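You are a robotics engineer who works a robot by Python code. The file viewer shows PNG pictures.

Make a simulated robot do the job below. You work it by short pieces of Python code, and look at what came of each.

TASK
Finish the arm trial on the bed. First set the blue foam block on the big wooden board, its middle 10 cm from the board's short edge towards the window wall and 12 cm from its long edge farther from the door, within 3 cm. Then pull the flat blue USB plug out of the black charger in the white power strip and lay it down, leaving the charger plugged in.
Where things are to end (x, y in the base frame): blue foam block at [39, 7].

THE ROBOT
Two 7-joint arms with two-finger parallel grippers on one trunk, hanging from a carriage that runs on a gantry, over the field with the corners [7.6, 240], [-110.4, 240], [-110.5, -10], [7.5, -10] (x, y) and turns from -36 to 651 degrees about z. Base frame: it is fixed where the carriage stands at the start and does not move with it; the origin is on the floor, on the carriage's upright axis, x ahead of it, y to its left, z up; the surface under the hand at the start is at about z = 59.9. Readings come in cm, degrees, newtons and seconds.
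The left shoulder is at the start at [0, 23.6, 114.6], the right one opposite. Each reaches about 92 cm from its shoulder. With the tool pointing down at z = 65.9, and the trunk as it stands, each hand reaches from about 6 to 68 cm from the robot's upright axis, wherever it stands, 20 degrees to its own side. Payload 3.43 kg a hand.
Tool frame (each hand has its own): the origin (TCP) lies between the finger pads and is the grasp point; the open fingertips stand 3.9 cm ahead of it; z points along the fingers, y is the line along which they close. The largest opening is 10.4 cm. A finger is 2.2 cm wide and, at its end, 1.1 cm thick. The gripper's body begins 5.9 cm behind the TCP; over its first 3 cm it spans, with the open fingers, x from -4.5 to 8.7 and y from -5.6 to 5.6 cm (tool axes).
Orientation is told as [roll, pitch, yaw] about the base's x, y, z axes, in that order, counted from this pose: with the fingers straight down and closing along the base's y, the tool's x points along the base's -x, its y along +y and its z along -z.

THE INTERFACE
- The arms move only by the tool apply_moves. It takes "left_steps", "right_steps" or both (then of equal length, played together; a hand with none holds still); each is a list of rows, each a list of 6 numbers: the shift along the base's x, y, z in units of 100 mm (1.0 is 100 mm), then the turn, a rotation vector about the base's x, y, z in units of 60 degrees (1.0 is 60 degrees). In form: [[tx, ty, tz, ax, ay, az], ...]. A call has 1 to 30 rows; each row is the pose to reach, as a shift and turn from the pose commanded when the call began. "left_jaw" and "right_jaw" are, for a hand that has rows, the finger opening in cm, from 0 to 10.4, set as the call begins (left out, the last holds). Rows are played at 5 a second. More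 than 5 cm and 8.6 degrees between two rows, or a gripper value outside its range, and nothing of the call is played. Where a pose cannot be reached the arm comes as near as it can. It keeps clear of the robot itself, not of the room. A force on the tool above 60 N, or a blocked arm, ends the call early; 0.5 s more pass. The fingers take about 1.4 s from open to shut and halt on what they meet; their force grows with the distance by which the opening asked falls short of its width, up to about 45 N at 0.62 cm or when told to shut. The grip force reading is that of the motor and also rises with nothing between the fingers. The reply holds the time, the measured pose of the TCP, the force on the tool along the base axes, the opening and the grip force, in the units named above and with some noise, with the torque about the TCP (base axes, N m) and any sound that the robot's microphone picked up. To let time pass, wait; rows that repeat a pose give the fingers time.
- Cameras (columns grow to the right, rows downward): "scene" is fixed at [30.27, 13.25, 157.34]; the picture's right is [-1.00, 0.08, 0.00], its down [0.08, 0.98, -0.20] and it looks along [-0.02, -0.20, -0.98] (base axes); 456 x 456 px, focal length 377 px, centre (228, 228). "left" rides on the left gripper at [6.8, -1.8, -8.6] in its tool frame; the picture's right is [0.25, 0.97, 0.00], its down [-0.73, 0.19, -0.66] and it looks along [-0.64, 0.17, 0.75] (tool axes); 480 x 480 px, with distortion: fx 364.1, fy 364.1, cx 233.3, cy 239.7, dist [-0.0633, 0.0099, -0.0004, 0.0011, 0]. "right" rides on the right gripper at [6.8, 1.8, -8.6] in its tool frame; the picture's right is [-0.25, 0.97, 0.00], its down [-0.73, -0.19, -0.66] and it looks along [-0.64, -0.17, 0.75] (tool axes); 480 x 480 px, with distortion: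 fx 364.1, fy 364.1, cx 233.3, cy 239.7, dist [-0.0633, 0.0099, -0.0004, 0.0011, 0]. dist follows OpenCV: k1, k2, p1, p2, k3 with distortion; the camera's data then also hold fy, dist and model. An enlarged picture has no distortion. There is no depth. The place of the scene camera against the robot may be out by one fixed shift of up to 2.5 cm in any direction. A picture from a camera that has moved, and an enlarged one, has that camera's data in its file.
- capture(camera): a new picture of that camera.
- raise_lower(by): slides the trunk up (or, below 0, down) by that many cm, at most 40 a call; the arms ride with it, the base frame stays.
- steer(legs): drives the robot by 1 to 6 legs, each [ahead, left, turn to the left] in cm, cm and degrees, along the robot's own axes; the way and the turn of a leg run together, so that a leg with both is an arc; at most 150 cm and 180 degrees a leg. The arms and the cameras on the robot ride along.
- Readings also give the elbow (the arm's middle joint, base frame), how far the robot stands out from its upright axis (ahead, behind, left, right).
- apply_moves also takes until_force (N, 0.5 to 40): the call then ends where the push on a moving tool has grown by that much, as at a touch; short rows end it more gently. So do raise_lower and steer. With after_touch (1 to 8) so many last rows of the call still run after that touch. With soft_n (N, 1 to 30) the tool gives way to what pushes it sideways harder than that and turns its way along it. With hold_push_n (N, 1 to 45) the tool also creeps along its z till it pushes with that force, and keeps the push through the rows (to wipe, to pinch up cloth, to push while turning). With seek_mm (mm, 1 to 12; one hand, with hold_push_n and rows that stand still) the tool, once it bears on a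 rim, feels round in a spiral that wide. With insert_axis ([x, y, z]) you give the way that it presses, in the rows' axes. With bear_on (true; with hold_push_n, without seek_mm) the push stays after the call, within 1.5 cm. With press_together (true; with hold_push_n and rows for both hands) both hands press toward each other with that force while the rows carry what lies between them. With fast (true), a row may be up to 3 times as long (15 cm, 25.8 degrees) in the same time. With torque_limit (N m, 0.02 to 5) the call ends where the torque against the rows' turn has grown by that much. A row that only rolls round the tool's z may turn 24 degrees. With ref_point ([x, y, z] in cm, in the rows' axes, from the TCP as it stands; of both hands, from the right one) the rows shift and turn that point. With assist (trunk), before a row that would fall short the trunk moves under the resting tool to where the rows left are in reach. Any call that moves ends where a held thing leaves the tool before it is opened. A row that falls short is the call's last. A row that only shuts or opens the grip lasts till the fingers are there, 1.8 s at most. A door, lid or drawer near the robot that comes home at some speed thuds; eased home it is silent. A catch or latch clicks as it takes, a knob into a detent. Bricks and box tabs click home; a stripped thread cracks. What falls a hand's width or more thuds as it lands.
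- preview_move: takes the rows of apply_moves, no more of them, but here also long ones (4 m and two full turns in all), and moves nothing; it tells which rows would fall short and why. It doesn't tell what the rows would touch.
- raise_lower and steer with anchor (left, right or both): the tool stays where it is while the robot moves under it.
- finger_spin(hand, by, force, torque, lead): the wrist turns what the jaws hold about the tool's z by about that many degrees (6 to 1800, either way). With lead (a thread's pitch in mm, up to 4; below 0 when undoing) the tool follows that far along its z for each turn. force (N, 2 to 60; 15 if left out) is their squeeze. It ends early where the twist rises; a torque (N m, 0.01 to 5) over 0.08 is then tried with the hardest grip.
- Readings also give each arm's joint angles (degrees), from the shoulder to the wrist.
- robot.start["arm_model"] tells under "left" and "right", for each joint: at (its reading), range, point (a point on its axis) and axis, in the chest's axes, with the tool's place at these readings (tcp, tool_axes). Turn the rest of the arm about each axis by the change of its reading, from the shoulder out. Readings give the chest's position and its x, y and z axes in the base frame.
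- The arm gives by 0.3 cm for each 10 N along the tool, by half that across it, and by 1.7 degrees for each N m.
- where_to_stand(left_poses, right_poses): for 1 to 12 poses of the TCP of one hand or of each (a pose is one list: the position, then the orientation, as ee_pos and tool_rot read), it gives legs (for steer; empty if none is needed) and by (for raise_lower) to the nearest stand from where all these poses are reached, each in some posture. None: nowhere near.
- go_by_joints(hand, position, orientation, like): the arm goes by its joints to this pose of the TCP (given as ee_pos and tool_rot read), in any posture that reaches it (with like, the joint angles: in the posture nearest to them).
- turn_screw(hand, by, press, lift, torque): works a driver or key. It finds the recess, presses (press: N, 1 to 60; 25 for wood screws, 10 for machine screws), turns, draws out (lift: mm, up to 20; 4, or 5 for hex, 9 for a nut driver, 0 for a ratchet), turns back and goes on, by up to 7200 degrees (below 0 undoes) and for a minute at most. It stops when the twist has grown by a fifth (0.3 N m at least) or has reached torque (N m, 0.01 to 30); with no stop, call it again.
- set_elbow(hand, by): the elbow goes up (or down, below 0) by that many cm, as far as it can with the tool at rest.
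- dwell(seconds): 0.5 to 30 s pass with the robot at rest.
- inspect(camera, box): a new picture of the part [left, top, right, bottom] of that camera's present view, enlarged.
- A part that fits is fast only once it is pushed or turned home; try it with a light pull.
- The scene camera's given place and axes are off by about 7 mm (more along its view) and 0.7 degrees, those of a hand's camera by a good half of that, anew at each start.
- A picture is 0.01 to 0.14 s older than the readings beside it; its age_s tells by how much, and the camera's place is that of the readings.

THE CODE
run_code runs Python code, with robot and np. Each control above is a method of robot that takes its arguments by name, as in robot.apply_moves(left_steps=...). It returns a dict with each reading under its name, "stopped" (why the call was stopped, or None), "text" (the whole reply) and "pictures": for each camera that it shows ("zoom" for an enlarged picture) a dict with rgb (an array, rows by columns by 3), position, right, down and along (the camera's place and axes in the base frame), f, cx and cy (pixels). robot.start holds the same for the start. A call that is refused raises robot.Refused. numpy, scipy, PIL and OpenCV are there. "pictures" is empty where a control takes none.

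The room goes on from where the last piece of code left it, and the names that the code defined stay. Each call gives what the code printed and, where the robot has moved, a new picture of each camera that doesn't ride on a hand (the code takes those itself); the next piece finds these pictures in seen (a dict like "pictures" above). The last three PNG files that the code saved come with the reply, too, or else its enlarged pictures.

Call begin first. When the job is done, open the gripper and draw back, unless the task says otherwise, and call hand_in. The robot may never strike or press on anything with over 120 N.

Request:
begin()

```text
The code runs in /workdir/runs/start0.
t: 0.0
left_ee_pos: [36.26, 17.83, 88.08]
left_tool_rot: [-0.1, -0.1, 0.0]
left_force: [1.0, 0.7, 0.0]
left_torque: [-0.04, -0.04, 0.01]
left_finger_gap: 10.38
left_gripper_force: 0.1
left_joint angles: [-9.1, -50.6, 95.1, 73.1, 72.4, -162.0, 81.5]
left_elbow: [1.65, 23.49, 95.21]
right_ee_pos: [29.72, -14.18, 83.45]
right_tool_rot: [0.0, 0.1, 0.0]
right_force: [0.1, -0.4, -0.3]
right_torque: [0.0, -0.01, -0.03]
right_finger_gap: 10.4
right_gripper_force: 0.0
right_joint angles: [-17.6, -66.5, 88.8, 89.1, 57.9, -145.2, 75.5]
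right_elbow: [-5.13, -25.22, 94.58]
trunk travel left (down, up): [-23.9, 40.1]
robot x, y, heading: [0.11, 0.28, -0.0]
stands out: [41.5, 22.2, 31.9, 35.1]
chest position: [0.04, -0.01, 114.57]
chest axes: [[1.0, 0.0, 0.0], [0.0, 1.0, 0.0], [0.0, 0.0, 1.0]]
at 0 s; pictures: scene
```

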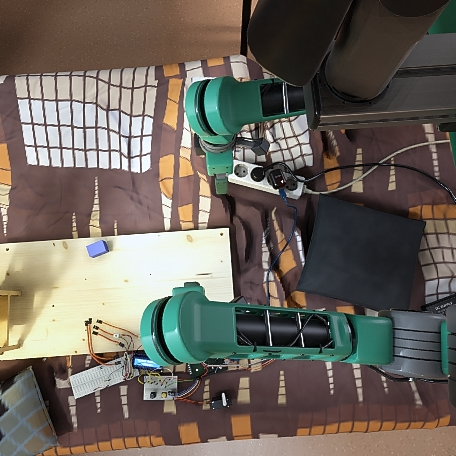

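```python
from PIL import Image
import cv2
def save(p,name,scale=1):
    im=Image.fromarray(p['rgb'])
    if scale!=1: im=im.resize((int(im.width*scale),int(im.height*scale)),Image.LANCZOS)
    im.save(name)
print(robot.start.keys())
print(robot.start['arm_model'])
s=robot.capture(camera='scene'); print(s['pictures'].keys()); S=s['pictures']['scene']; print({k:v for k,v in S.items() if k!='rgb'})
save(S,'s.png',2)
l=robot.capture(camera='left')['pictures']['left']; save(l,'l.png',2)
r=robot.capture(camera='right')['pictures']['right']; save(r,'r.png',2)
print({k:v for k,v in l.items() if k!='rgb'})
print({k:v for k,v in r.items() if k!='rgb'})
```

```text
dict_keys(['stopped', 'text', 't', 'left_ee_pos', 'left_tool_rot', 'left_force', 'left_torque', 'left_finger_gap', 'left_gripper_force', 'left_joint angles', 'left_elbow', 'right_ee_pos', 'right_tool_rot', 'right_force', 'right_torque', 'right_finger_gap', 'right_gripper_force', 'right_joint angles', 'right_elbow', 'trunk travel left (down, up)', 'robot x, y, heading', 'stands out', 'chest position', 'chest axes', 'pictures', 'arm_model'])
{'left': {'at': [-9.1, -50.63, 95.11, 73.11, 72.4, -161.98, 81.51], 'range': [[-107.0, 107.0], [-66.0, 124.0], [-26.0, 95.0], [2.0, 147.0], [-164.0, 164.0], [-164.0, 164.0], [-172.0, 172.0]], 'point': [[0.0, 23.59, 10.28], [0.0, 23.59, 0.0], [-12.34, 25.57, -10.25], [1.49, 23.35, -19.16], [13.75, 21.39, -16.91], [36.16, 17.8, -5.05], [36.16, 17.8, -12.05]], 'axis': [[0.0, 0.0, 1.0], [-0.1582, -0.9874, 0.0], [-0.1582, -0.9874, 0.0], [-0.1582, -0.9874, 0.0], [-0.8751, 0.1403, -0.4631], [-0.8566, -0.1279, 0.4999], [-0.0003, -0.0001, 1.0]], 'slides': [False, False, False, False, False, False, False], 'tcp': [36.17, 17.8, -26.5], 'tool_axes': [[-1.0, 0.0, -0.0003], [0.0, 1.0, 0.0001], [0.0003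, 0.0001, -1.0]]}, 'right': {'at': [-17.6, -66.46, 88.78, 89.13, 57.89, -145.18, 75.47], 'range': [[-107.0, 107.0], [-66.0, 124.0], [-26.0, 95.0], [2.0, 147.0], [-164.0, 164.0], [-164.0, 164.0], [-172.0, 172.0]], 'point': [[0.0, -23.59, 10.28], [0.0, -23.59, 0.0], [-14.13, -28.07, -6.46], [-4.97, -25.17, -19.99], [7.03, -21.36, -19.07], [29.75, -14.16, -9.71], [29.75, -14.16, -16.71]], 'axis': [[0.0, 0.0, -1.0], [0.3023, -0.9532, 0.0], [0.3023, -0.9532, 0.0], [0.3023, -0.9532, 0.0], [0.8871, 0.2814, 0.3658], [0.8386, -0.2169, -0.4996], [0.0005, -0.0004, -1.0]], 'slides': [False, False, False, False, False, False, False], 'tcp': [29.76, -14.16, -31.15], 'tool_axes': [[-1.0, -0.0005, -0.0005], [-0.0005, 1.0, -0.0004], [0.0005, -0.0004, -1.0]]}}
dict_keys(['scene'])
{'position': array([ 30.27,  13.25, 157.34]), 'right': array([-0.9967,  0.0815,  0.    ]), 'down': array([ 0.0798,  0.9761, -0.202 ]), 'along': array([-0.0165, -0.2013, -0.9794]), 'f': 376.6, 'cx': 228.0, 'cy': 228.0, 'age_s': 0.049}
{'position': array([29.26, 16.04, 96.79]), 'right': array([-0.2523,  0.9677,  0.0019]), 'down': array([0.7295, 0.1889, 0.6573]), 'along': array([ 0.6358,  0.1673, -0.7536]), 'f': 364.1, 'cx': 233.3, 'cy': 239.7, 'fy': 364.1, 'dist': array([-0.0633,  0.0099, -0.0004,  0.0011,  0.    ]), 'model': 'radial', 'age_s': 0.041}
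{'position': array([ 22.94, -12.42,  92.23]), 'right': array([ 2.534e-01,  9.673e-01, -8.000e-04]), 'down': array([ 0.7295, -0.1906,  0.6569]), 'along': array([ 0.6353, -0.1671, -0.754 ]), 'f': 364.1, 'cx': 233.3, 'cy': 239.7, 'fy': 364.1, 'dist': array([-0.0633,  0.0099, -0.0004,  0.0011,  0.    ]), 'model': 'radial', 'age_s': 0.036}
at 0 s; pictures: s.png, l.png, r.png
```

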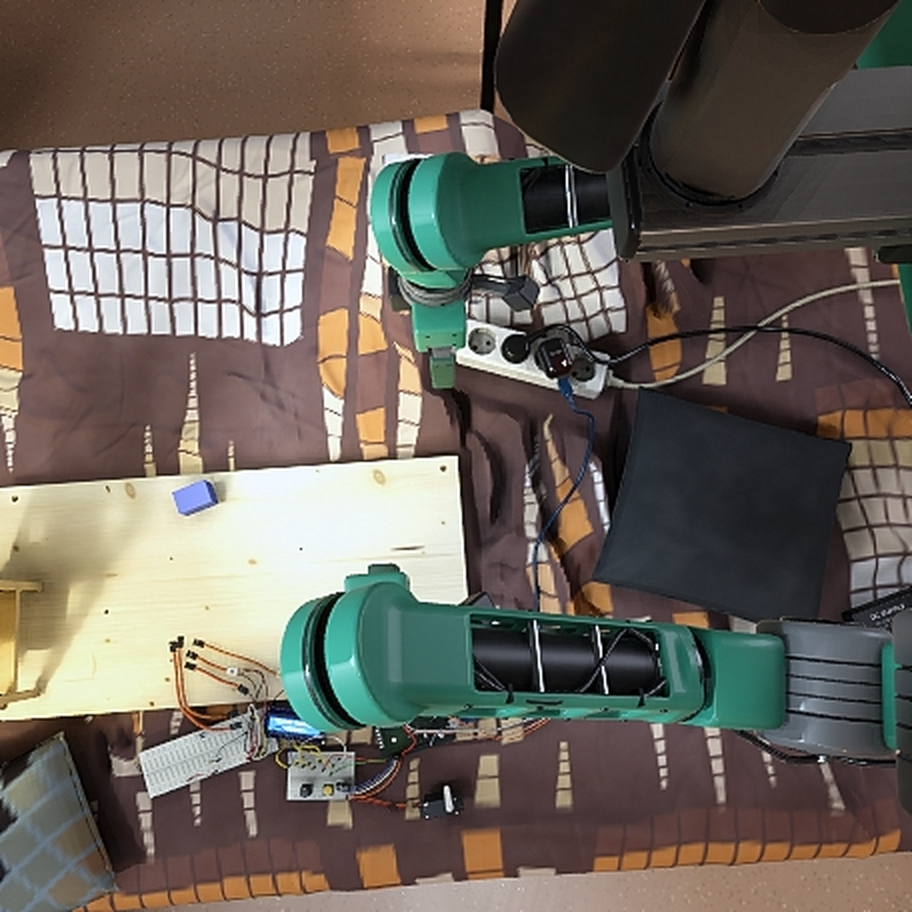

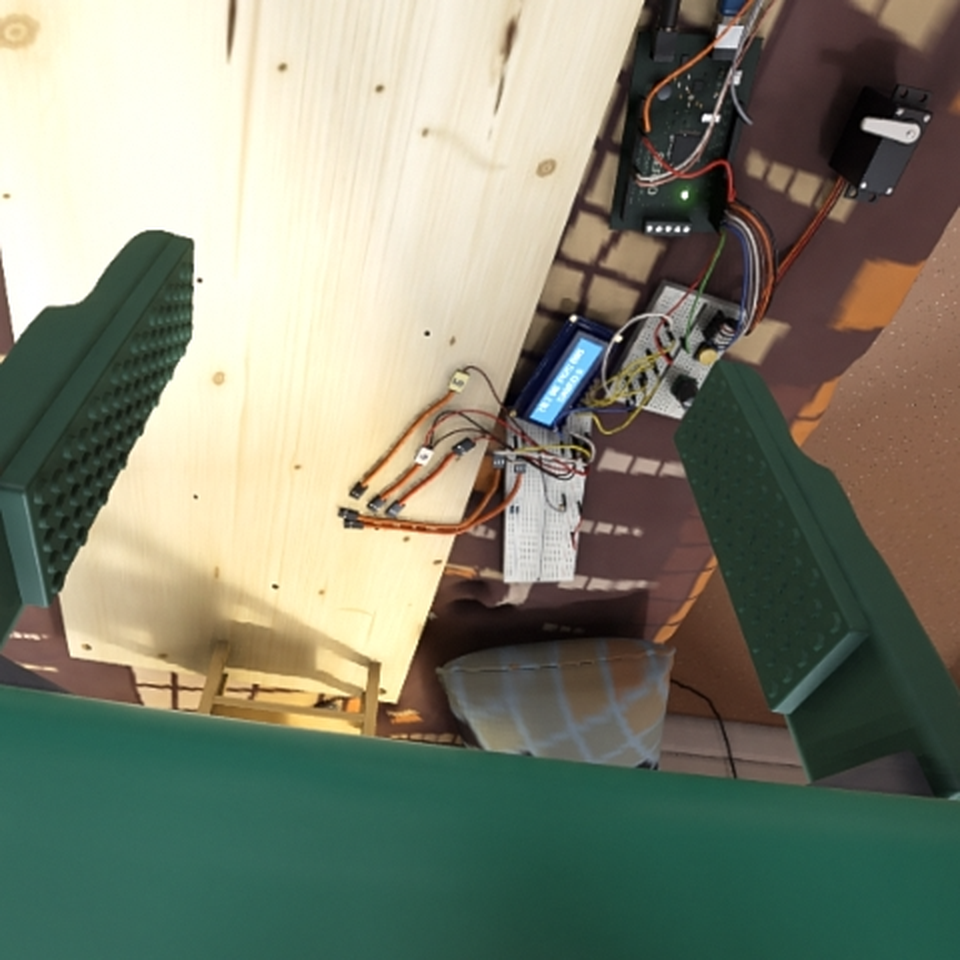

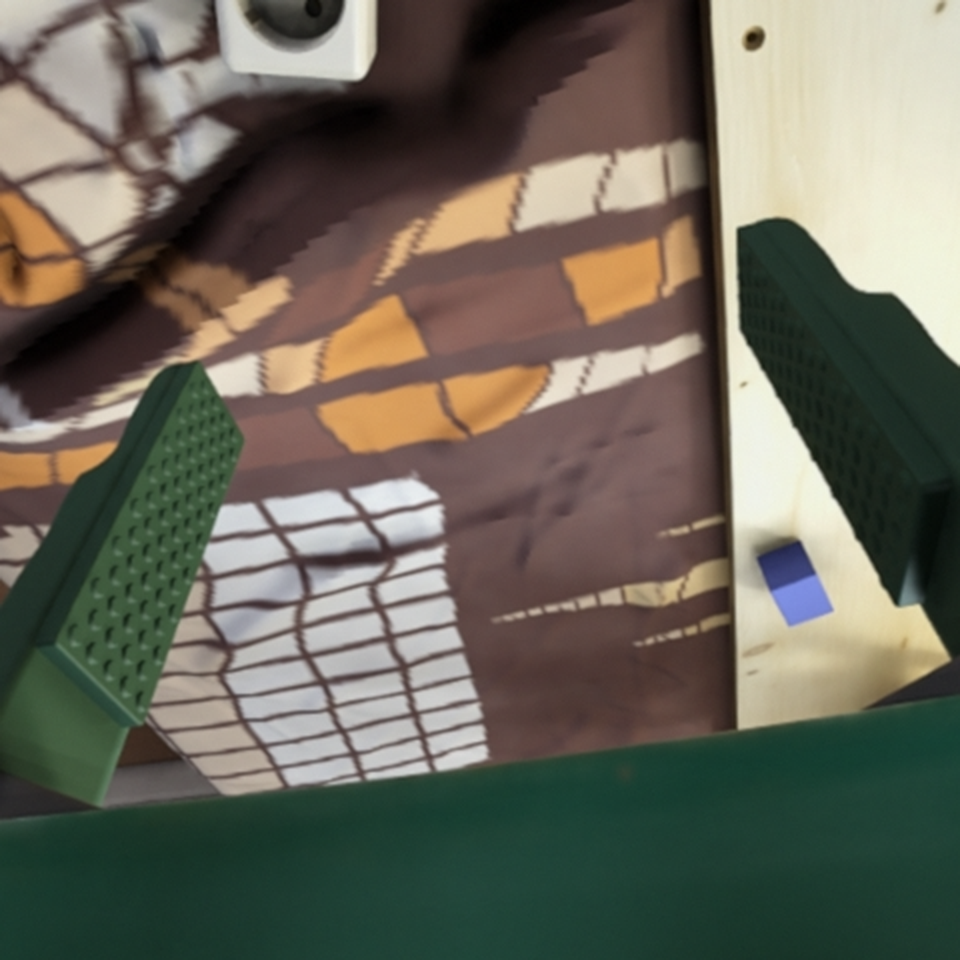

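```python
from scipy.spatial.transform import Rotation as Rot
def ray(p,u,v):
    if 'dist' in p and p.get('dist') is not None and np.any(p['dist']):
        K=np.array([[p['f'],0,p['cx']],[0,p.get('fy',p['f']),p['cy']],[0,0,1]])
        x,y=cv2.undistortPoints(np.array([[[u,v]]],float),K,np.array(p['dist'],float))[0,0]
    else:
        x=(u-p['cx'])/p['f']; y=(v-p['cy'])/p.get('fy',p['f'])
    d=np.array(p['along'])+x*np.array(p['right'])+y*np.array(p['down'])
    return np.array(p['position'],float),d/np.linalg.norm(d)
def onz(p,u,v,z):
    o,d=ray(p,u,v); return o+d*(z-o[2])/d[2]
def tri(*obs):
    A=np.zeros((3,3));b=np.zeros(3);rs=[]
    for p,u,v in obs:
        o,d=ray(p,u,v);M=np.eye(3)-np.outer(d,d);A+=M;b+=M@o;rs.append((o,M))
    X=np.linalg.solve(A,b)
    return X,[round(float(np.linalg.norm(M@(X-o))),2) for o,M in rs]
def proj(p,X):
    d=np.array(X,float)-p['position']; c=np.array([d@p['right'],d@p['down'],d@p['along']])
    x,y=c[0]/c[2],c[1]/c[2]
    if 'dist' in p and p.get('dist') is not None:
        k1,k2,p1,p2,k3=p['dist'];r2=x*x+y*y;f=1+k1*r2+k2*r2*r2+k3*r2**3
        x,y=x*f+2*p1*x*y+p2*(r2+2*x*x),y*f+p1*(r2+2*y*y)+2*p2*x*y
    return np.array([p['cx']+p['f']*x,p['cy']+p.get('fy',p['f'])*y])
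np.set_printoptions(precision=2,suppress=True)
L0,R0,S0=l,r,S
print('corner',tri((S,228.5,228),(r,353,-5)))
print('hole',tri((S,221.5,234),(r,377,19)))
print('block top',tri((S,97.5,248),(r,402,300)))
print('knot', tri((S,150.5,274.5),(l,213.5,166.5)))
z=robot.inspect(camera='scene',box=[215,135,325,245])['pictures']['zoom']; Z1=z; save(z,'z1.png',2 if z['rgb'].shape[0]<600 else 1); print(z['rgb'].shape,{k:v for k,v in z.items() if k!='rgb'})
z=robot.inspect(camera='scene',box=[60,210,136,286])['pictures']['zoom']; Z2=z; save(z,'z2.png',2 if z['rgb'].shape[0]<600 else 1)
```

```text
corner (array([28.25, -5.75, 64.14]), [0.36, 0.36])
hole (array([30.09, -4.29, 64.25]), [0.41, 0.41])
block top (array([60.71, -2.4 , 65.15]), [1.01, 1.01])
knot (array([42.44, 11.72, 79.85]), [6.67, 6.67])
(456, 456, 3) {'position': array([ 30.27,  13.25, 157.34]), 'right': array([-1.  ,  0.08,  0.  ]), 'down': array([ 0.08,  0.98, -0.2 ]), 'along': array([-0.02, -0.2 , -0.98]), 'f': 1561.4, 'cx': 53.9, 'cy': 385.5, 'age_s': 0.049}
at 0 s; pictures: z1.png, z2.png
```

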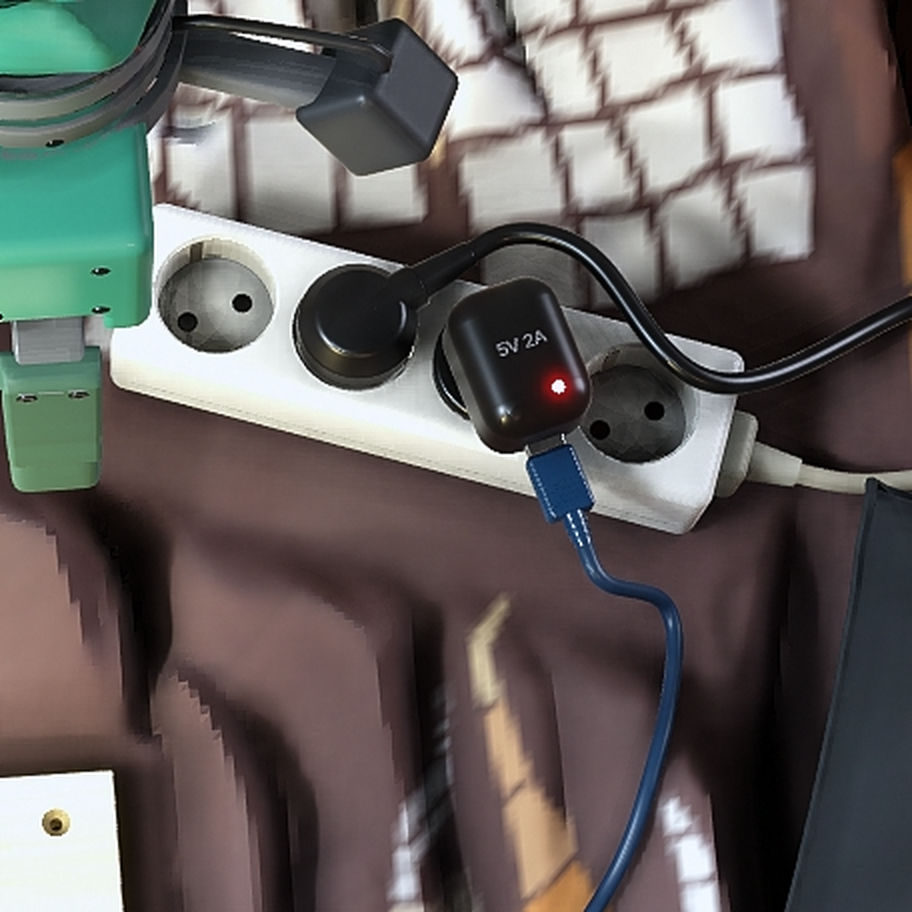

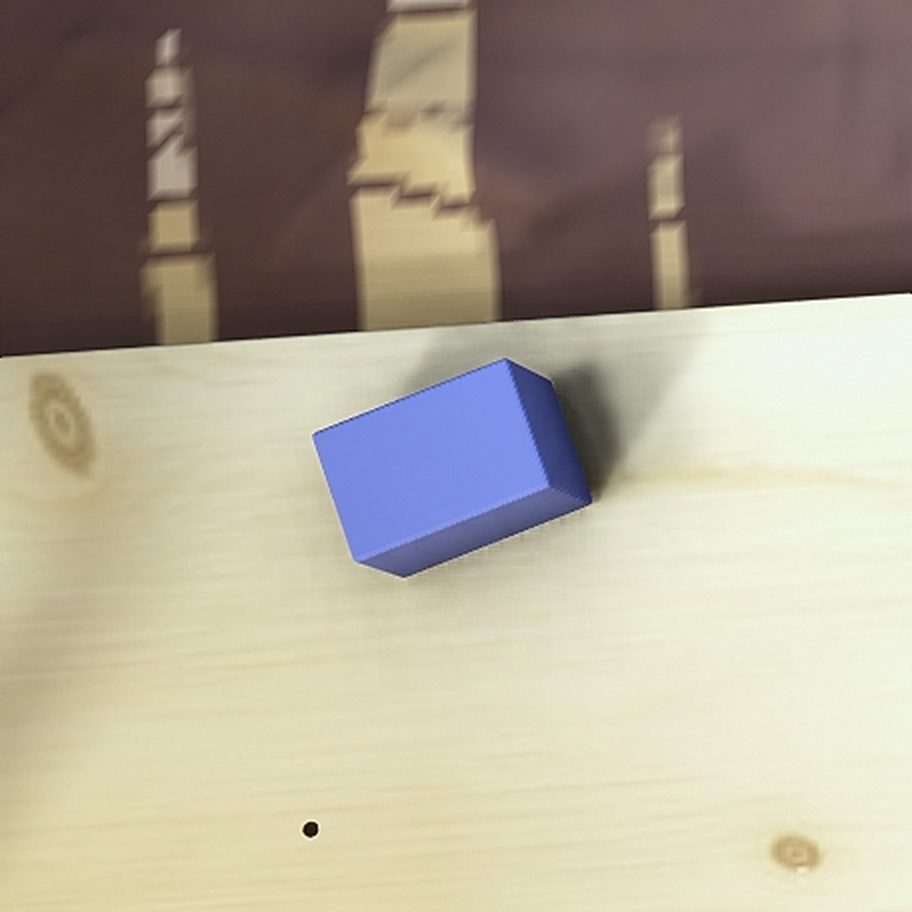

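```python
RZ=np.diag([-1.,1,-1])
def Rm(rpy): return Rot.from_euler('xyz',rpy,degrees=True).as_matrix()@RZ
def rpy(R): return Rot.from_matrix(R@RZ).as_euler('xyz',degrees=True)
st={'last':robot.start}
def upd(o):
    if 'left_ee_pos' in o: st['last']=o
    return o
def pose(h):
    o=st['last']; return np.array(o[h+'_ee_pos'],float),Rm(o[h+'_tool_rot'])
def show(o,hs=('left','right')):
    print('t',o.get('t'),'stopped',o['stopped'])
    for h in hs:
        print(' ',h,o[h+'_ee_pos'],o[h+'_tool_rot'],'F',o[h+'_force'],'T',o[h+'_torque'],'gap',o[h+'_finger_gap'],o[h+'_gripper_force'],'elb',o[h+'_elbow'],'j',o[h+'_joint angles'])
    for ln in o['text'].split('\n'):
        k=ln.split(':')[0]
        if k not in o and not ln.startswith('at '): print('  >',ln)
def rows_to(h,p=None,R=None,step=2.5,ang=6,n=None):
    p0,R0_=pose(h)
    dp=np.zeros(3) if p is None else np.array(p,float)-p0
    if R is not None and np.shape(R)==(3,): R=Rm(R)
    rv=np.zeros(3) if R is None else Rot.from_matrix(R@R0_.T).as_rotvec(degrees=True)
    if n is None: n=int(max(1,np.ceil(np.linalg.norm(dp)/step),np.ceil(np.linalg.norm(rv)/ang)))
    return [list(map(float,np.r_[dp*(i+1)/n/10,rv*(i+1)/n/60])) for i in range(n)]
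def go(h,p=None,R=None,jaw=None,step=2.5,ang=6,hold=0,quiet=False,**kw):
    rows=rows_to(h,p,R,step,ang)
    if len(rows)>30-hold: rows=rows_to(h,p,R,n=30-hold)
    rows+= [rows[-1]]*hold
    a={h+'_steps':rows}
    if jaw is not None: a[h+'_jaw']=jaw
    o=upd(robot.apply_moves(**a,**kw))
    if not quiet: show(o,(h,))
    return o
def rel(h,d,n=None,jaw=None,hold=0,step=1.0,quiet=False,rv=(0,0,0),**kw):
    d=np.array(d,float); rv=np.array(rv,float)
    if n is None: n=int(max(1,np.ceil(np.linalg.norm(d)/step),np.ceil(np.linalg.norm(rv)/5)))
    rows=[list(map(float,np.r_[d*(i+1)/n/10,rv*(i+1)/n/60])) for i in range(n)]
    rows+=[rows[-1]]*hold
    a={h+'_steps':rows}
    if jaw is not None: a[h+'_jaw']=jaw
    o=upd(robot.apply_moves(**a,**kw))
    if not quiet: show(o,(h,))
    return o
def prev(h,p=None,R=None):
    rows=rows_to(h,p,R)
    if len(rows)>30: rows=rows_to(h,p,R,n=30)
    print(robot.preview_move(**{h+'_steps':rows})['text'])
def cap(c,name=None,scale=2):
    o=robot.capture(camera=c); p=o['pictures'][c]
    if name: save(p,name,scale)
    return p
def zoom(c,box,name=None,scale=2):
    p=robot.inspect(camera=c,box=[int(b) for b in box])['pictures']['zoom']
    if name: save(p,name,scale)
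    return p
prev('right',[48,-8,83],[0,0,0])
o=go('right',[48,-8,83],[0,0,0])
R1=cap('right','r.png')
```

```text
every row is in reach
t 2.1 stopped None
  right [48.0, -7.89, 82.96] [-0.1, 0.2, 0.0] F [-0.8, -0.1, -0.2] T [0.02, 0.0, 0.02] gap 10.4 0.1 elb [12.97, -19.05, 95.92] j [-18.1, -9.6, 78.3, 39.9, 53.7, -139.7, 71.8]
at 2 s; pictures: scene, r.png
```

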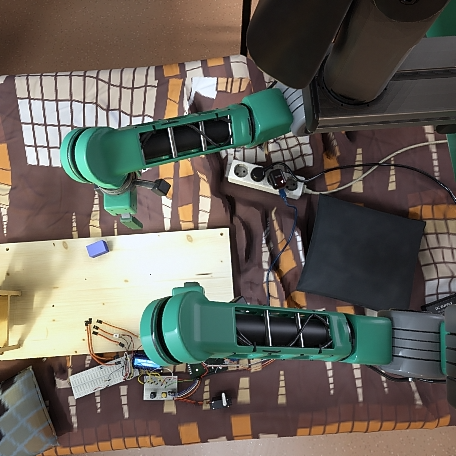

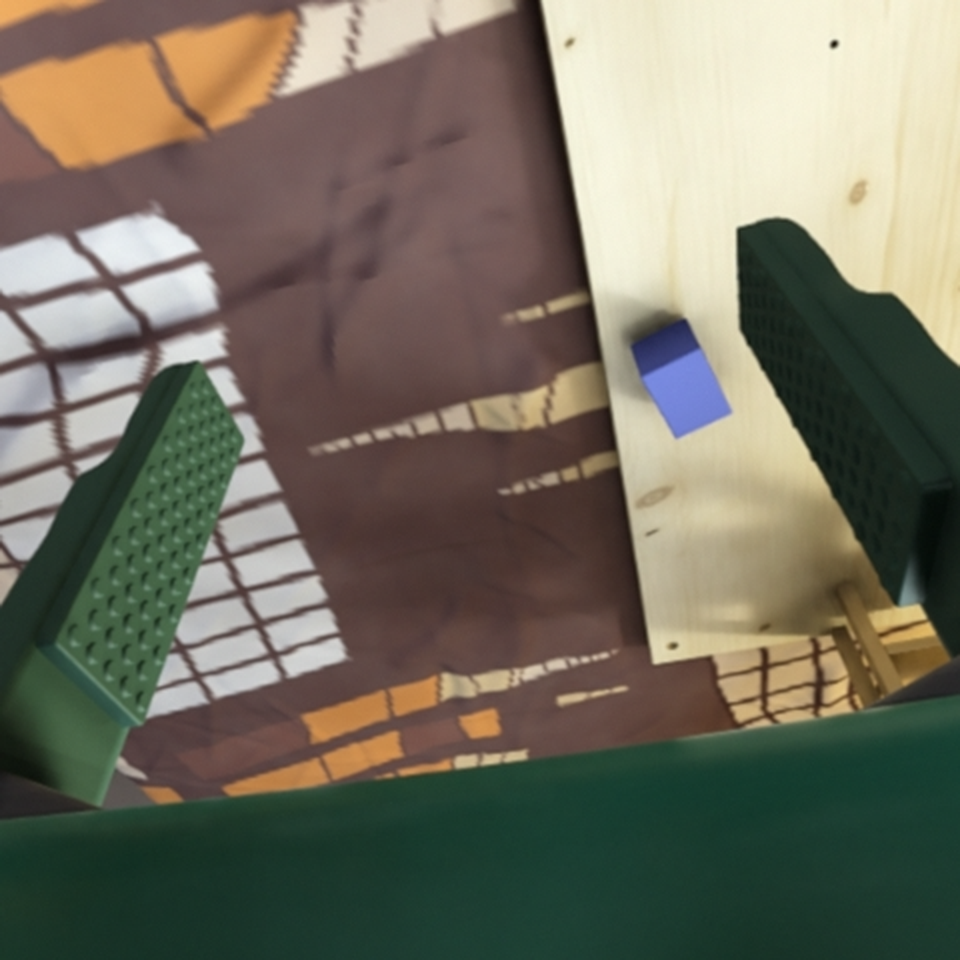

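```python
a=[(777,588),(815,573),(833,611),(790,626),(757,556),(798,539),(744,384),(757,649)]
b=[(643,375),(698,348),(732,412),(677,438),(632,344),(685,319),(570,43),(653,496)]
for p,q in zip(a,b): print(tri((R0,p[0]/2,p[1]/2),(R1,q[0]/2,q[1]/2)))
print('scene')
for u,v in [(506,358),(548,486),(356,561),(313,435)]:
    print(onz(Z2,u/2,v/2,63.3))
print(onz(Z2,553/2,381/2,60),onz(Z2,591/2,501/2,60))
print('corner',onz(Z1,112/2,770/2,60),'hole',onz(Z1,55/2,822/2,60),onz(R0,377,19,60))
print('dot',onz(Z2,310/2,829/2,60),onz(R1,834/2,44/2,60), onz(S0,150.5,274.5,60),onz(L0,199/2,280/2,60))
```

```text
(array([60.85, -2.81, 63.25]), [0.19, 0.19])
(array([60.26, -0.34, 63.01]), [0.04, 0.04])
(array([64.17,  0.99, 63.18]), [0.0, 0.0])
(array([65.15, -1.67, 63.1 ]), [0.03, 0.03])
(array([61.11, -2.97, 60.17]), [0.01, 0.01])
(array([60.58, -0.26, 59.81]), [0.01, 0.01])
(array([47.29, -3.67, 60.06]), [0.05, 0.05])
(array([71.59, -2.9 , 60.19]), [0.02, 0.02])
scene
[60.7  -5.63 63.3 ]
[59.86 -2.82 63.3 ]
[63.89 -1.57 63.3 ]
[64.77 -4.31 63.3 ]
[60.75 -5.69 60.  ] [59.98 -2.98 60.  ]
corner [28.49 -6.78 60.  ] hole [30.43 -5.25 60.  ] [30.75 -2.87 60.  ]
dot [66.09  3.61 60.  ] [49.77  6.24 60.  ] [49.5  3.8 60. ] [49.97  6.38 60.  ]
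at 2 s; pictures: none, as the robot has not moved
```

```python
prev('right',[62.7,-1.1,64.5],[0,0,17])
prev('right',[62.7,-1.1,72],[0,0,17])
print(robot.where_to_stand(right_poses=[[62.7,-1.1,64.5,0,0,17],[62.7,-1.1,74,0,0,17],[39,7.3,64.5,0,0,17],[39,7.3,74,0,0,17]])['text'])
```

```text
right hand would fall short: row 10 (row 10: the arm is stretched; short by 2.0 cm and 1.0 degrees; the last pose is in reach with the trunk moved by -5.0 cm; with assist the robot looks for a place from which the rows are in reach)
every row is in reach
legs: [[7.23, 0.0, 0.0], [0.0, 0.0, 15.0]]
by: -10.0
at 2 s; pictures: scene
```

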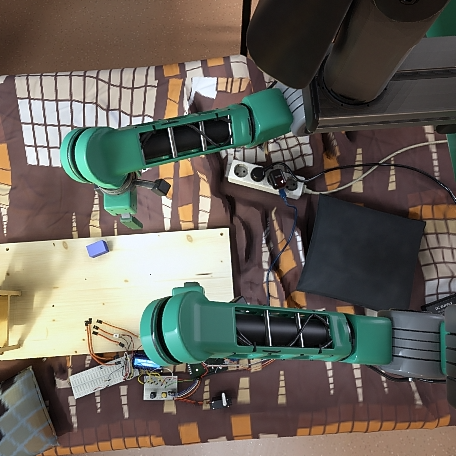

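```python
o=go('left',[33,30,92],[0,0,0])
o=upd(robot.steer(legs=[[6,0,0]])); show(o); print(o['robot x, y, heading'])
o=upd(robot.raise_lower(by=-5)); show(o); print(o['chest position'])
prev('right',[62.7,-1.1,64.5],[0,0,17])
o=go('right',[62.7,-1.1,72],[0,0,17],jaw=7)
R2=cap('right','r.png')
```

```text
t 3.0 stopped None
  left [35.57, 19.81, 88.62] [-0.1, -0.5, 0.0] F [0.1, -0.4, 0.5] T [-0.05, 0.03, 0.01] gap 10.38 0.2 elb [1.02, 23.74, 95.22] j [-5.9, -53.2, 96.0, 76.0, 74.7, -164.4, 80.6]
t 4.5 stopped None
  left [41.63, 19.9, 88.63] [0.0, -0.5, 0.0] F [0.0, 0.0, -0.4] T [0.01, -0.03, 0.01] gap 10.38 0.0 elb [7.06, 23.5, 95.58] j [-6.0, -53.2, 96.0, 75.9, 74.7, -164.4, 80.6]
  right [54.17, -7.93, 82.99] [-0.1, 0.0, 0.1] F [0.0, -0.1, -0.4] T [0.0, 0.0, 0.0] gap 10.4 0.1 elb [19.05, -19.06, 95.88] j [-18.1, -9.6, 78.3, 40.1, 53.6, -139.6, 71.7]
[6.34, -0.06, 0.0]
t 5.7 stopped None
  left [41.85, 19.87, 83.69] [0.0, -0.5, 0.0] F [-0.4, -0.6, -0.2] T [0.0, -0.02, -0.01] gap 10.38 0.0 elb [7.09, 23.41, 90.2] j [-5.9, -52.9, 95.4, 76.2, 74.7, -164.4, 80.6]
  right [54.31, -7.86, 78.13] [-0.1, -0.1, 0.1] F [0.1, -0.7, -0.3] T [0.03, -0.03, -0.03] gap 10.4 0.0 elb [19.3, -19.51, 90.99] j [-18.1, -9.5, 77.8, 40.5, 53.6, -139.5, 71.7]
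[6.08, 0.05, 109.46]
every row is in reach
t 7.2 stopped None
  right [62.34, -1.03, 71.88] [-0.3, 0.3, 17.2] F [0.4, -0.1, -0.6] T [-0.01, -0.01, 0.0] gap 7.01 0.1 elb [27.63, -15.18, 92.6] j [-21.9, 23.6, 46.3, 27.1, 40.9, -120.2, 45.7]
at 7 s; pictures: scene, r.png
```

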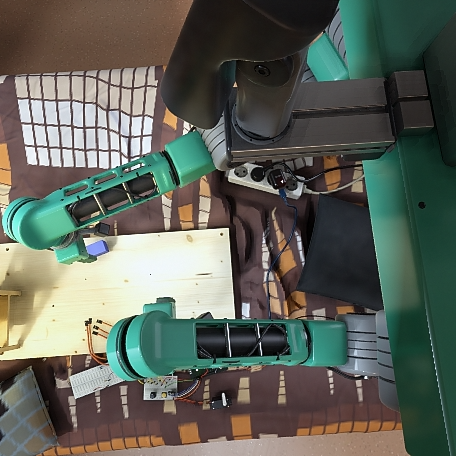

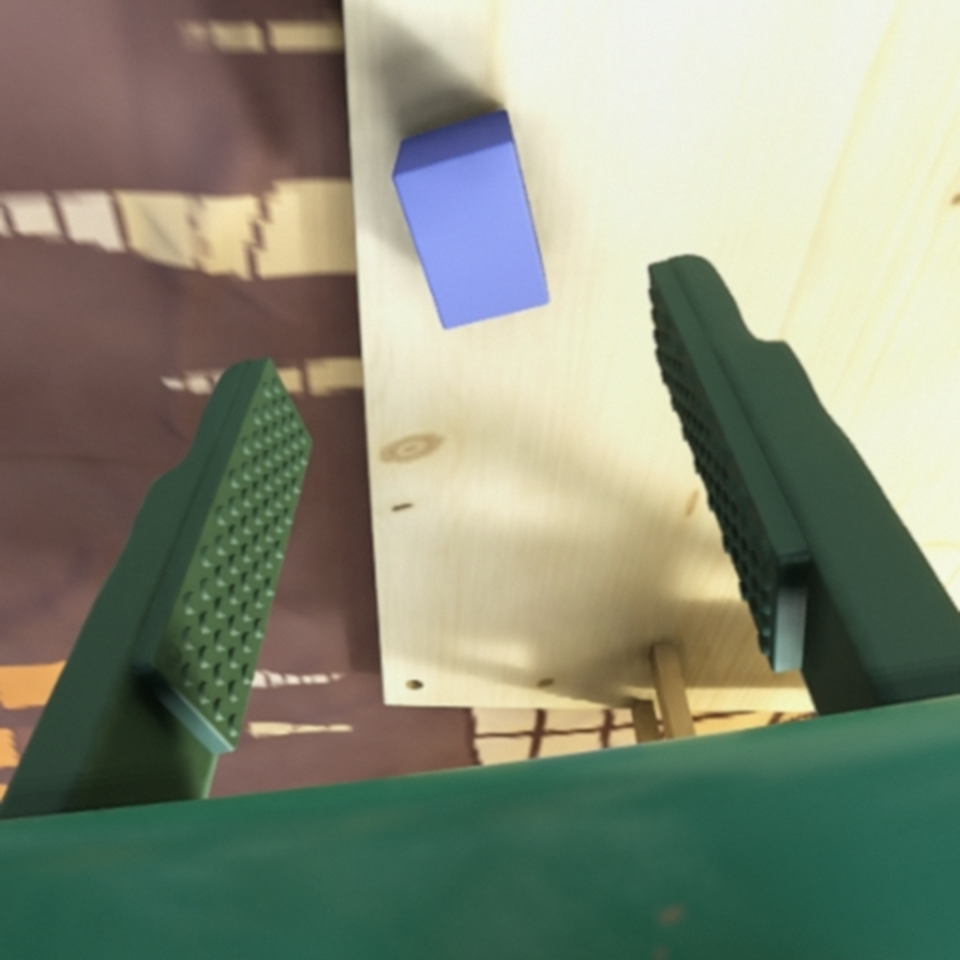

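```python
c=[(394,176),(513,140),(549,301),(445,329),(402,141),(506,110)]
P=[]
for p,q,w in zip(a,b,c):
    X,e=tri((R0,p[0]/2,p[1]/2),(R1,q[0]/2,q[1]/2),(R2,w[0]/2,w[1]/2));print(X,e);P.append(X)
P=np.array(P); print(P[:4].mean(0))
Q=np.array([onz(R2,w[0]/2,w[1]/2,63.1) for w in c[:4]]);print(Q,Q.mean(0))
d=(Q[2]-Q[1]+Q[3]-Q[0])/2;print(np.degrees(np.arctan2(d[1],d[0])),np.linalg.norm(d),np.linalg.norm(Q[1]-Q[0]))
print(o['text'])
```

```text
[61.29 -2.73 62.84] [0.23, 0.22, 0.08]
[60.47 -0.16 62.75] [0.08, 0.17, 0.23]
[64.5   1.19 62.87] [0.09, 0.13, 0.18]
[65.55 -1.52 62.74] [0.06, 0.13, 0.12]
[61.39 -2.86 59.86] [0.06, 0.1, 0.1]
[60.55 -0.17 59.81] [0.09, 0.1, 0.2]
[62.95 -0.8  62.8 ]
[[61.29 -2.72 63.1 ]
 [60.34  0.04 63.1 ]
 [64.38  1.34 63.1 ]
 [65.35 -1.39 63.1 ]] [62.84 -0.68 63.1 ]
17.96217686540975 4.254946794051268 2.9178970107372226
t: 7.2
left_ee_pos: [41.83, 19.84, 83.65]
left_tool_rot: [0.0, -0.5, 0.0]
left_force: [1.1, 0.1, -0.7]
left_torque: [0.0, 0.04, 0.01]
left_finger_gap: 10.38
left_gripper_force: 0.0
left_joint angles: [-6.0, -52.9, 95.3, 76.3, 74.6, -164.3, 80.5]
left_elbow: [7.09, 23.41, 90.2]
right_ee_pos: [62.34, -1.03, 71.88]
right_tool_rot: [-0.3, 0.3, 17.2]
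right_force: [0.4, -0.1, -0.6]
right_torque: [-0.01, -0.01, 0.0]
right_finger_gap: 7.01
right_gripper_force: 0.1
right_joint angles: [-21.9, 23.6, 46.3, 27.1, 40.9, -120.2, 45.7]
right_elbow: [27.63, -15.18, 92.6]
right joints allow a turn about the tool's z of: [130.0, -220.0]
trunk travel left (down, up): [-18.6, 45.4]
robot x, y, heading: [6.37, -0.06, 0.0]
stands out: [62.6, 20.7, 31.4, 32.8]
chest position: [6.06, 0.05, 109.46]
chest axes: [[1.0, 0.0, 0.0], [0.0, 1.0, 0.0], [0.0, 0.0, 1.0]]
at 7 s; pictures: none, as the robot has not moved
```

```python
o=go('right',[62.9,-0.75,69],[0,0,18],step=1.5,hold=1)
o=go('right',[62.9,-0.75,64.5],[0,0,18],step=1,until_force=5,hold=1)
R3=cap('right','r.png')
```

```text
t 8.2 stopped None
  right [63.0, -0.74, 68.95] [0.2, -0.1, 17.7] F [0.3, 0.8, 0.2] T [-0.03, -0.01, -0.01] gap 7.01 0.1 elb [27.93, -15.05, 91.95] j [-21.7, 26.0, 40.9, 26.3, 37.9, -114.0, 41.7]
t 10.4 stopped None
  right [63.15, -0.87, 64.48] [0.4, -0.1, 18.1] F [-0.6, -0.1, 0.4] T [0.0, 0.01, 0.02] gap 7.01 0.0 elb [27.85, -14.67, 90.63] j [-21.7, 28.3, 34.5, 25.1, 34.0, -106.3, 37.3]
at 10 s; pictures: scene, r.png
```

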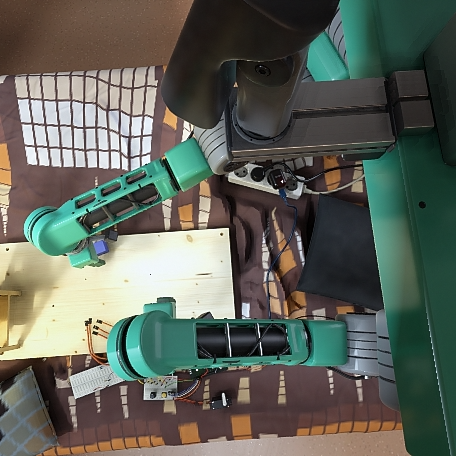

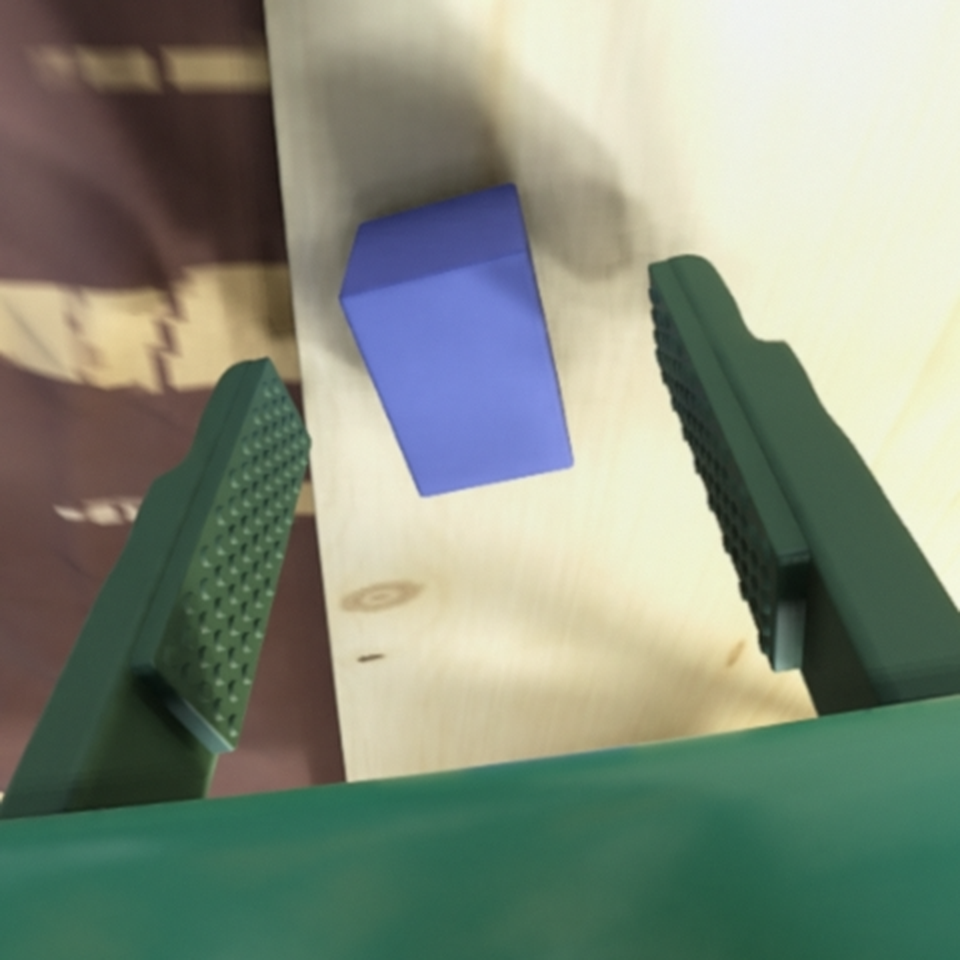

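```python
p,R=pose('right')
for y in (-3.5,3.5):
    for x in (1.1,-1.1):
        print(x,y,proj(R3,p+R@np.array([x,y,3.9]))*2)
c3=[(341,297),(527,251),(573,465),(422,497),(360,225),(515,183)]
for w,w3,q in zip(c,c3,b): print(tri((R2,w[0]/2,w[1]/2),(R3,w3[0]/2,w3[1]/2),(R1,q[0]/2,q[1]/2)))
o=rel('right',[-0.2,0.05,0],n=1,jaw=3.3,hold=5)
o=rel('right',[0,0,0],n=1,jaw=2.65,hold=4)
R4=cap('right','r.png')
```

```text
1.1 -3.5 [276.18 328.43]
-1.1 -3.5 [318.24 416.1 ]
1.1 3.5 [634.1  241.97]
-1.1 3.5 [646.22 344.62]
(array([61.52, -2.87, 62.38]), [0.08, 0.06, 0.03])
(array([60.57, -0.06, 62.43]), [0.15, 0.08, 0.23])
(array([64.74,  1.33, 62.46]), [0.11, 0.06, 0.16])
(array([65.84, -1.5 , 62.31]), [0.1, 0.05, 0.08])
(array([61.47, -2.88, 59.54]), [0.09, 0.06, 0.06])
(array([60.45, -0.11, 59.89]), [0.12, 0.12, 0.2])
t 11.6 stopped None
  right [62.84, -0.77, 64.53] [0.4, -0.1, 18.1] F [-0.5, -1.2, 0.4] T [0.0, -0.01, -0.02] gap 3.27 0.2 elb [28.08, -14.72, 91.1] j [-21.8, 27.5, 35.1, 25.5, 34.2, -106.6, 37.5]
t 13.2 stopped None
  right [62.83, -0.78, 64.52] [0.4, -0.1, 18.1] F [-0.4, 0.3, -0.3] T [0.0, -0.01, 0.0] gap 2.72 1.4 elb [28.08, -14.72, 91.1] j [-21.8, 27.5, 35.1, 25.5, 34.2, -106.6, 37.5]
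at 13 s; pictures: scene, r.png
```

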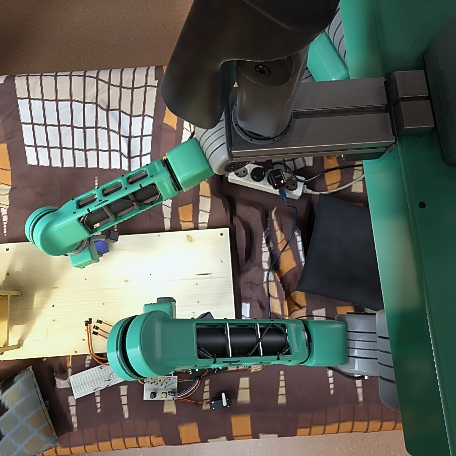

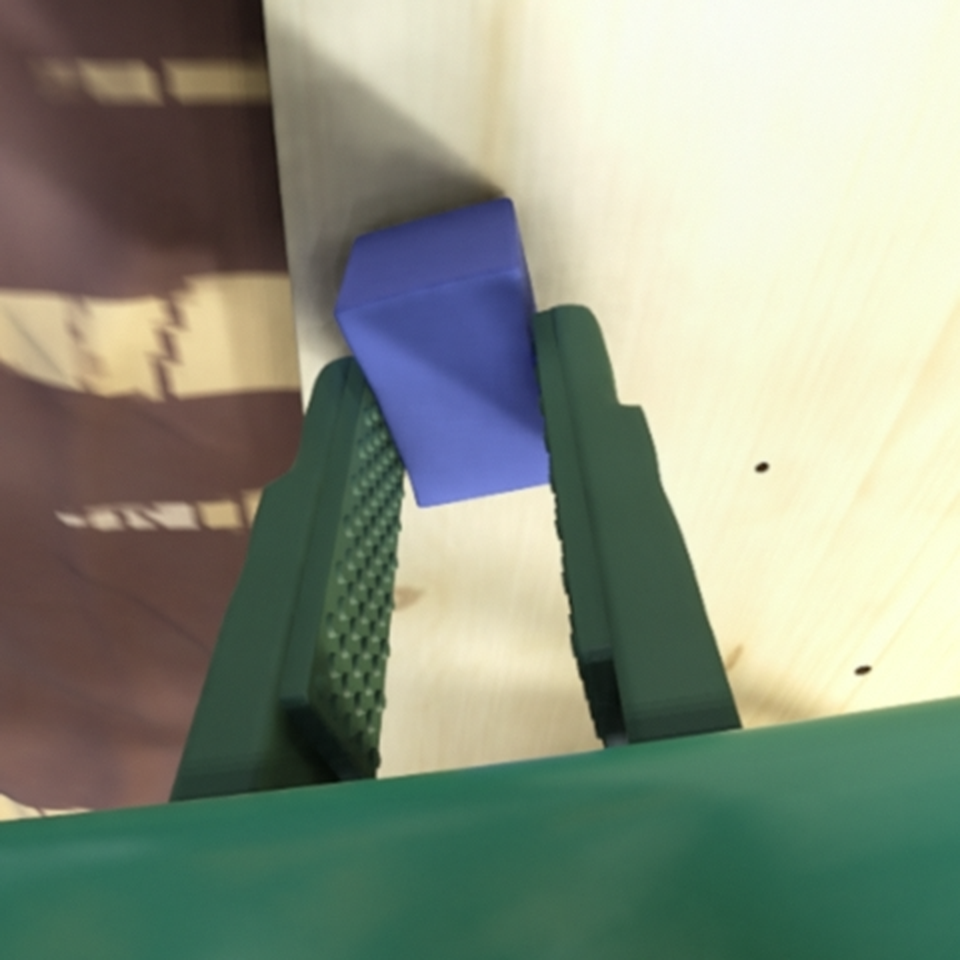

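```python
camT={'right':dict(position=np.array([6.8,1.8,-8.6]),right=np.array([-.253,.967,0]),down=np.array([-.7295,-.1906,-.657]),along=np.array([-.6353,-.1671,.754]),f=364.1,fy=364.1,cx=233.3,cy=239.7,dist=R0['dist']),
'left':dict(position=np.array([6.8,-1.8,-8.6]),right=np.array([.253,.967,0]),down=np.array([-.7295,.1906,-.657]),along=np.array([-.6353,.1671,.754]),f=364.1,fy=364.1,cx=233.3,cy=239.7,dist=R0['dist'])}
def ony(p,u,v,y):
    o_,d=ray(p,u/2,v/2); return o_+d*(y-o_[1])/d[1]
for g,pts in [(10.4,[(197,361,-1),(244,438,-1),(738,229,1),(740,328,1),(52,646,-1),(140,722,-1)]),(7,[(268,358,-1),(311,441,-1),(650,267,1),(150,668,-1),(235,745,-1)]),(2.72,[(354,356,-1),(535,314,1),(308,700,-1),(377,772,-1)])]:
    print(g,[ony(camT['right'],u,v,s_*g/2) for u,v,s_ in pts])
o=rel('right',[0,0,0],n=1,jaw=2.3,hold=4)
o=rel('right',[0,0,5],step=1,hold=1)
R5=cap('right','r.png')
```

```text
10.4 [array([ 0.89, -5.2 ,  3.52]), array([-1.15, -5.2 ,  3.61]), array([0.69, 5.2 , 4.02]), array([-1.4 ,  5.2 ,  4.05]), array([ 0.87, -5.2 , -3.2 ]), array([-1.16, -5.2 , -3.1 ])]
7 [array([ 0.94, -3.5 ,  2.83]), array([-1.09, -3.5 ,  2.87]), array([0.67, 3.5 , 3.38]), array([ 0.92, -3.5 , -3.83]), array([-1.13, -3.5 , -3.69])]
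2.72 [array([ 1.56, -1.36,  1.01]), array([0.14, 1.36, 3.6 ]), array([ 1.01, -1.36, -4.61]), array([-0.99, -1.36, -4.39])]
t 14.8 stopped None
  right [62.83, -0.78, 64.51] [0.4, -0.1, 18.1] F [0.2, 0.3, 0.0] T [0.0, 0.01, 0.01] gap 2.31 2.0 elb [28.08, -14.72, 91.1] j [-21.8, 27.5, 35.1, 25.5, 34.2, -106.6, 37.5]
t 16.4 stopped None
  right [62.81, -0.87, 69.53] [0.4, -0.1, 18.1] F [0.0, -0.1, 0.3] T [0.03, -0.01, 0.01] gap 2.31 1.8 elb [27.79, -15.06, 91.91] j [-21.8, 25.0, 42.7, 26.2, 38.4, -114.9, 41.8]
at 16 s; pictures: scene, r.png
```

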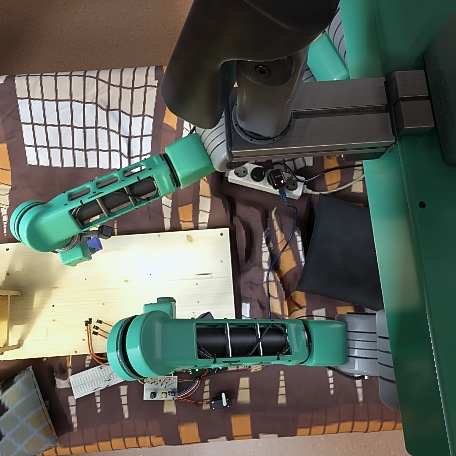

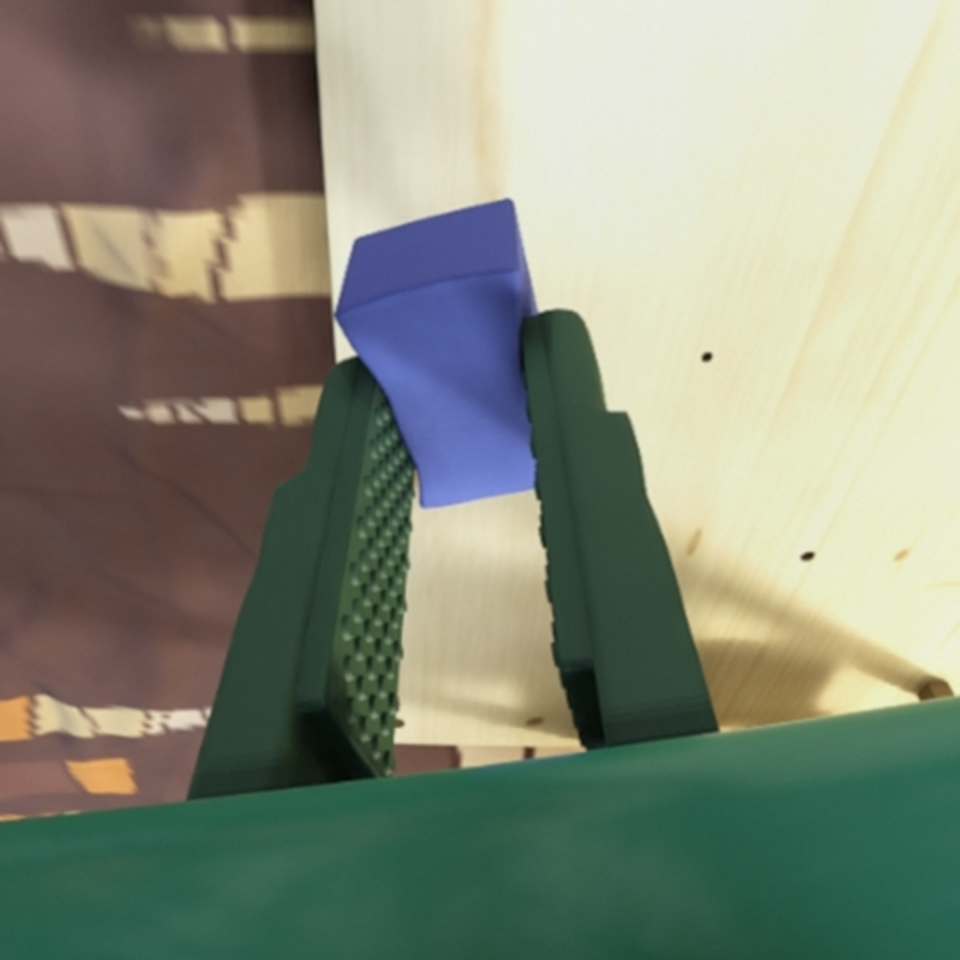

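```python
prev('left',[48,32,84],[0,0,0])
prev('left',[46,34,82],[0,0,15])
prev('right',[39,7.3,66.5],[0,0,18])
```

```text
every row is in reach
every row is in reach
every row is in reach
at 16 s; pictures: scene
```

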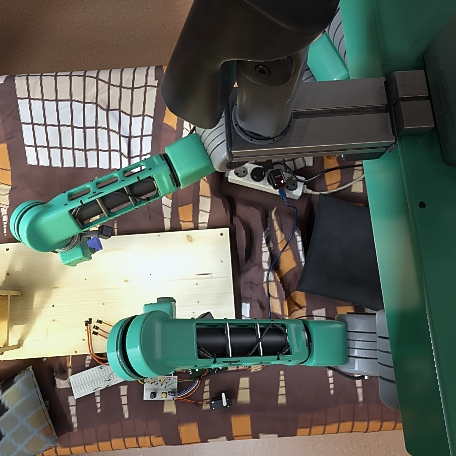

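```python
o=go('left',[48,33,83],[0,0,0])
o=go('right',[62,0,66.5],[0,0,18],step=0.7)
o=go('right',[38.9,7.3,66.5],[0,0,18],step=1.0,hold=1)
R6=cap('right','r.png')
S1=cap('scene','s.png')
```

```text
t 18.0 stopped None
  left [47.79, 33.07, 82.88] [-0.3, 0.2, 0.1] F [0.2, -0.5, -0.1] T [0.02, -0.05, 0.0] gap 10.38 0.1 elb [13.81, 25.43, 90.53] j [12.8, -29.3, 88.0, 59.1, 74.5, -163.9, 61.4]
t 19.4 stopped None
  right [61.92, 0.09, 66.57] [-0.2, 0.1, 18.1] F [0.5, 0.8, -0.6] T [-0.01, 0.02, -0.01] gap 2.31 1.8 elb [27.29, -14.58, 90.87] j [-23.0, 24.7, 39.7, 27.2, 36.4, -112.0, 41.5]
t 24.7 stopped None
  right [38.96, 7.08, 66.54] [-0.2, 0.0, 18.1] F [-0.1, 0.8, 0.1] T [-0.02, 0.0, 0.0] gap 2.31 2.3 elb [11.31, -18.71, 85.85] j [-43.2, -25.2, 70.7, 53.5, 42.5, -123.0, 67.7]
at 25 s; pictures: scene, r.png, s.png
```

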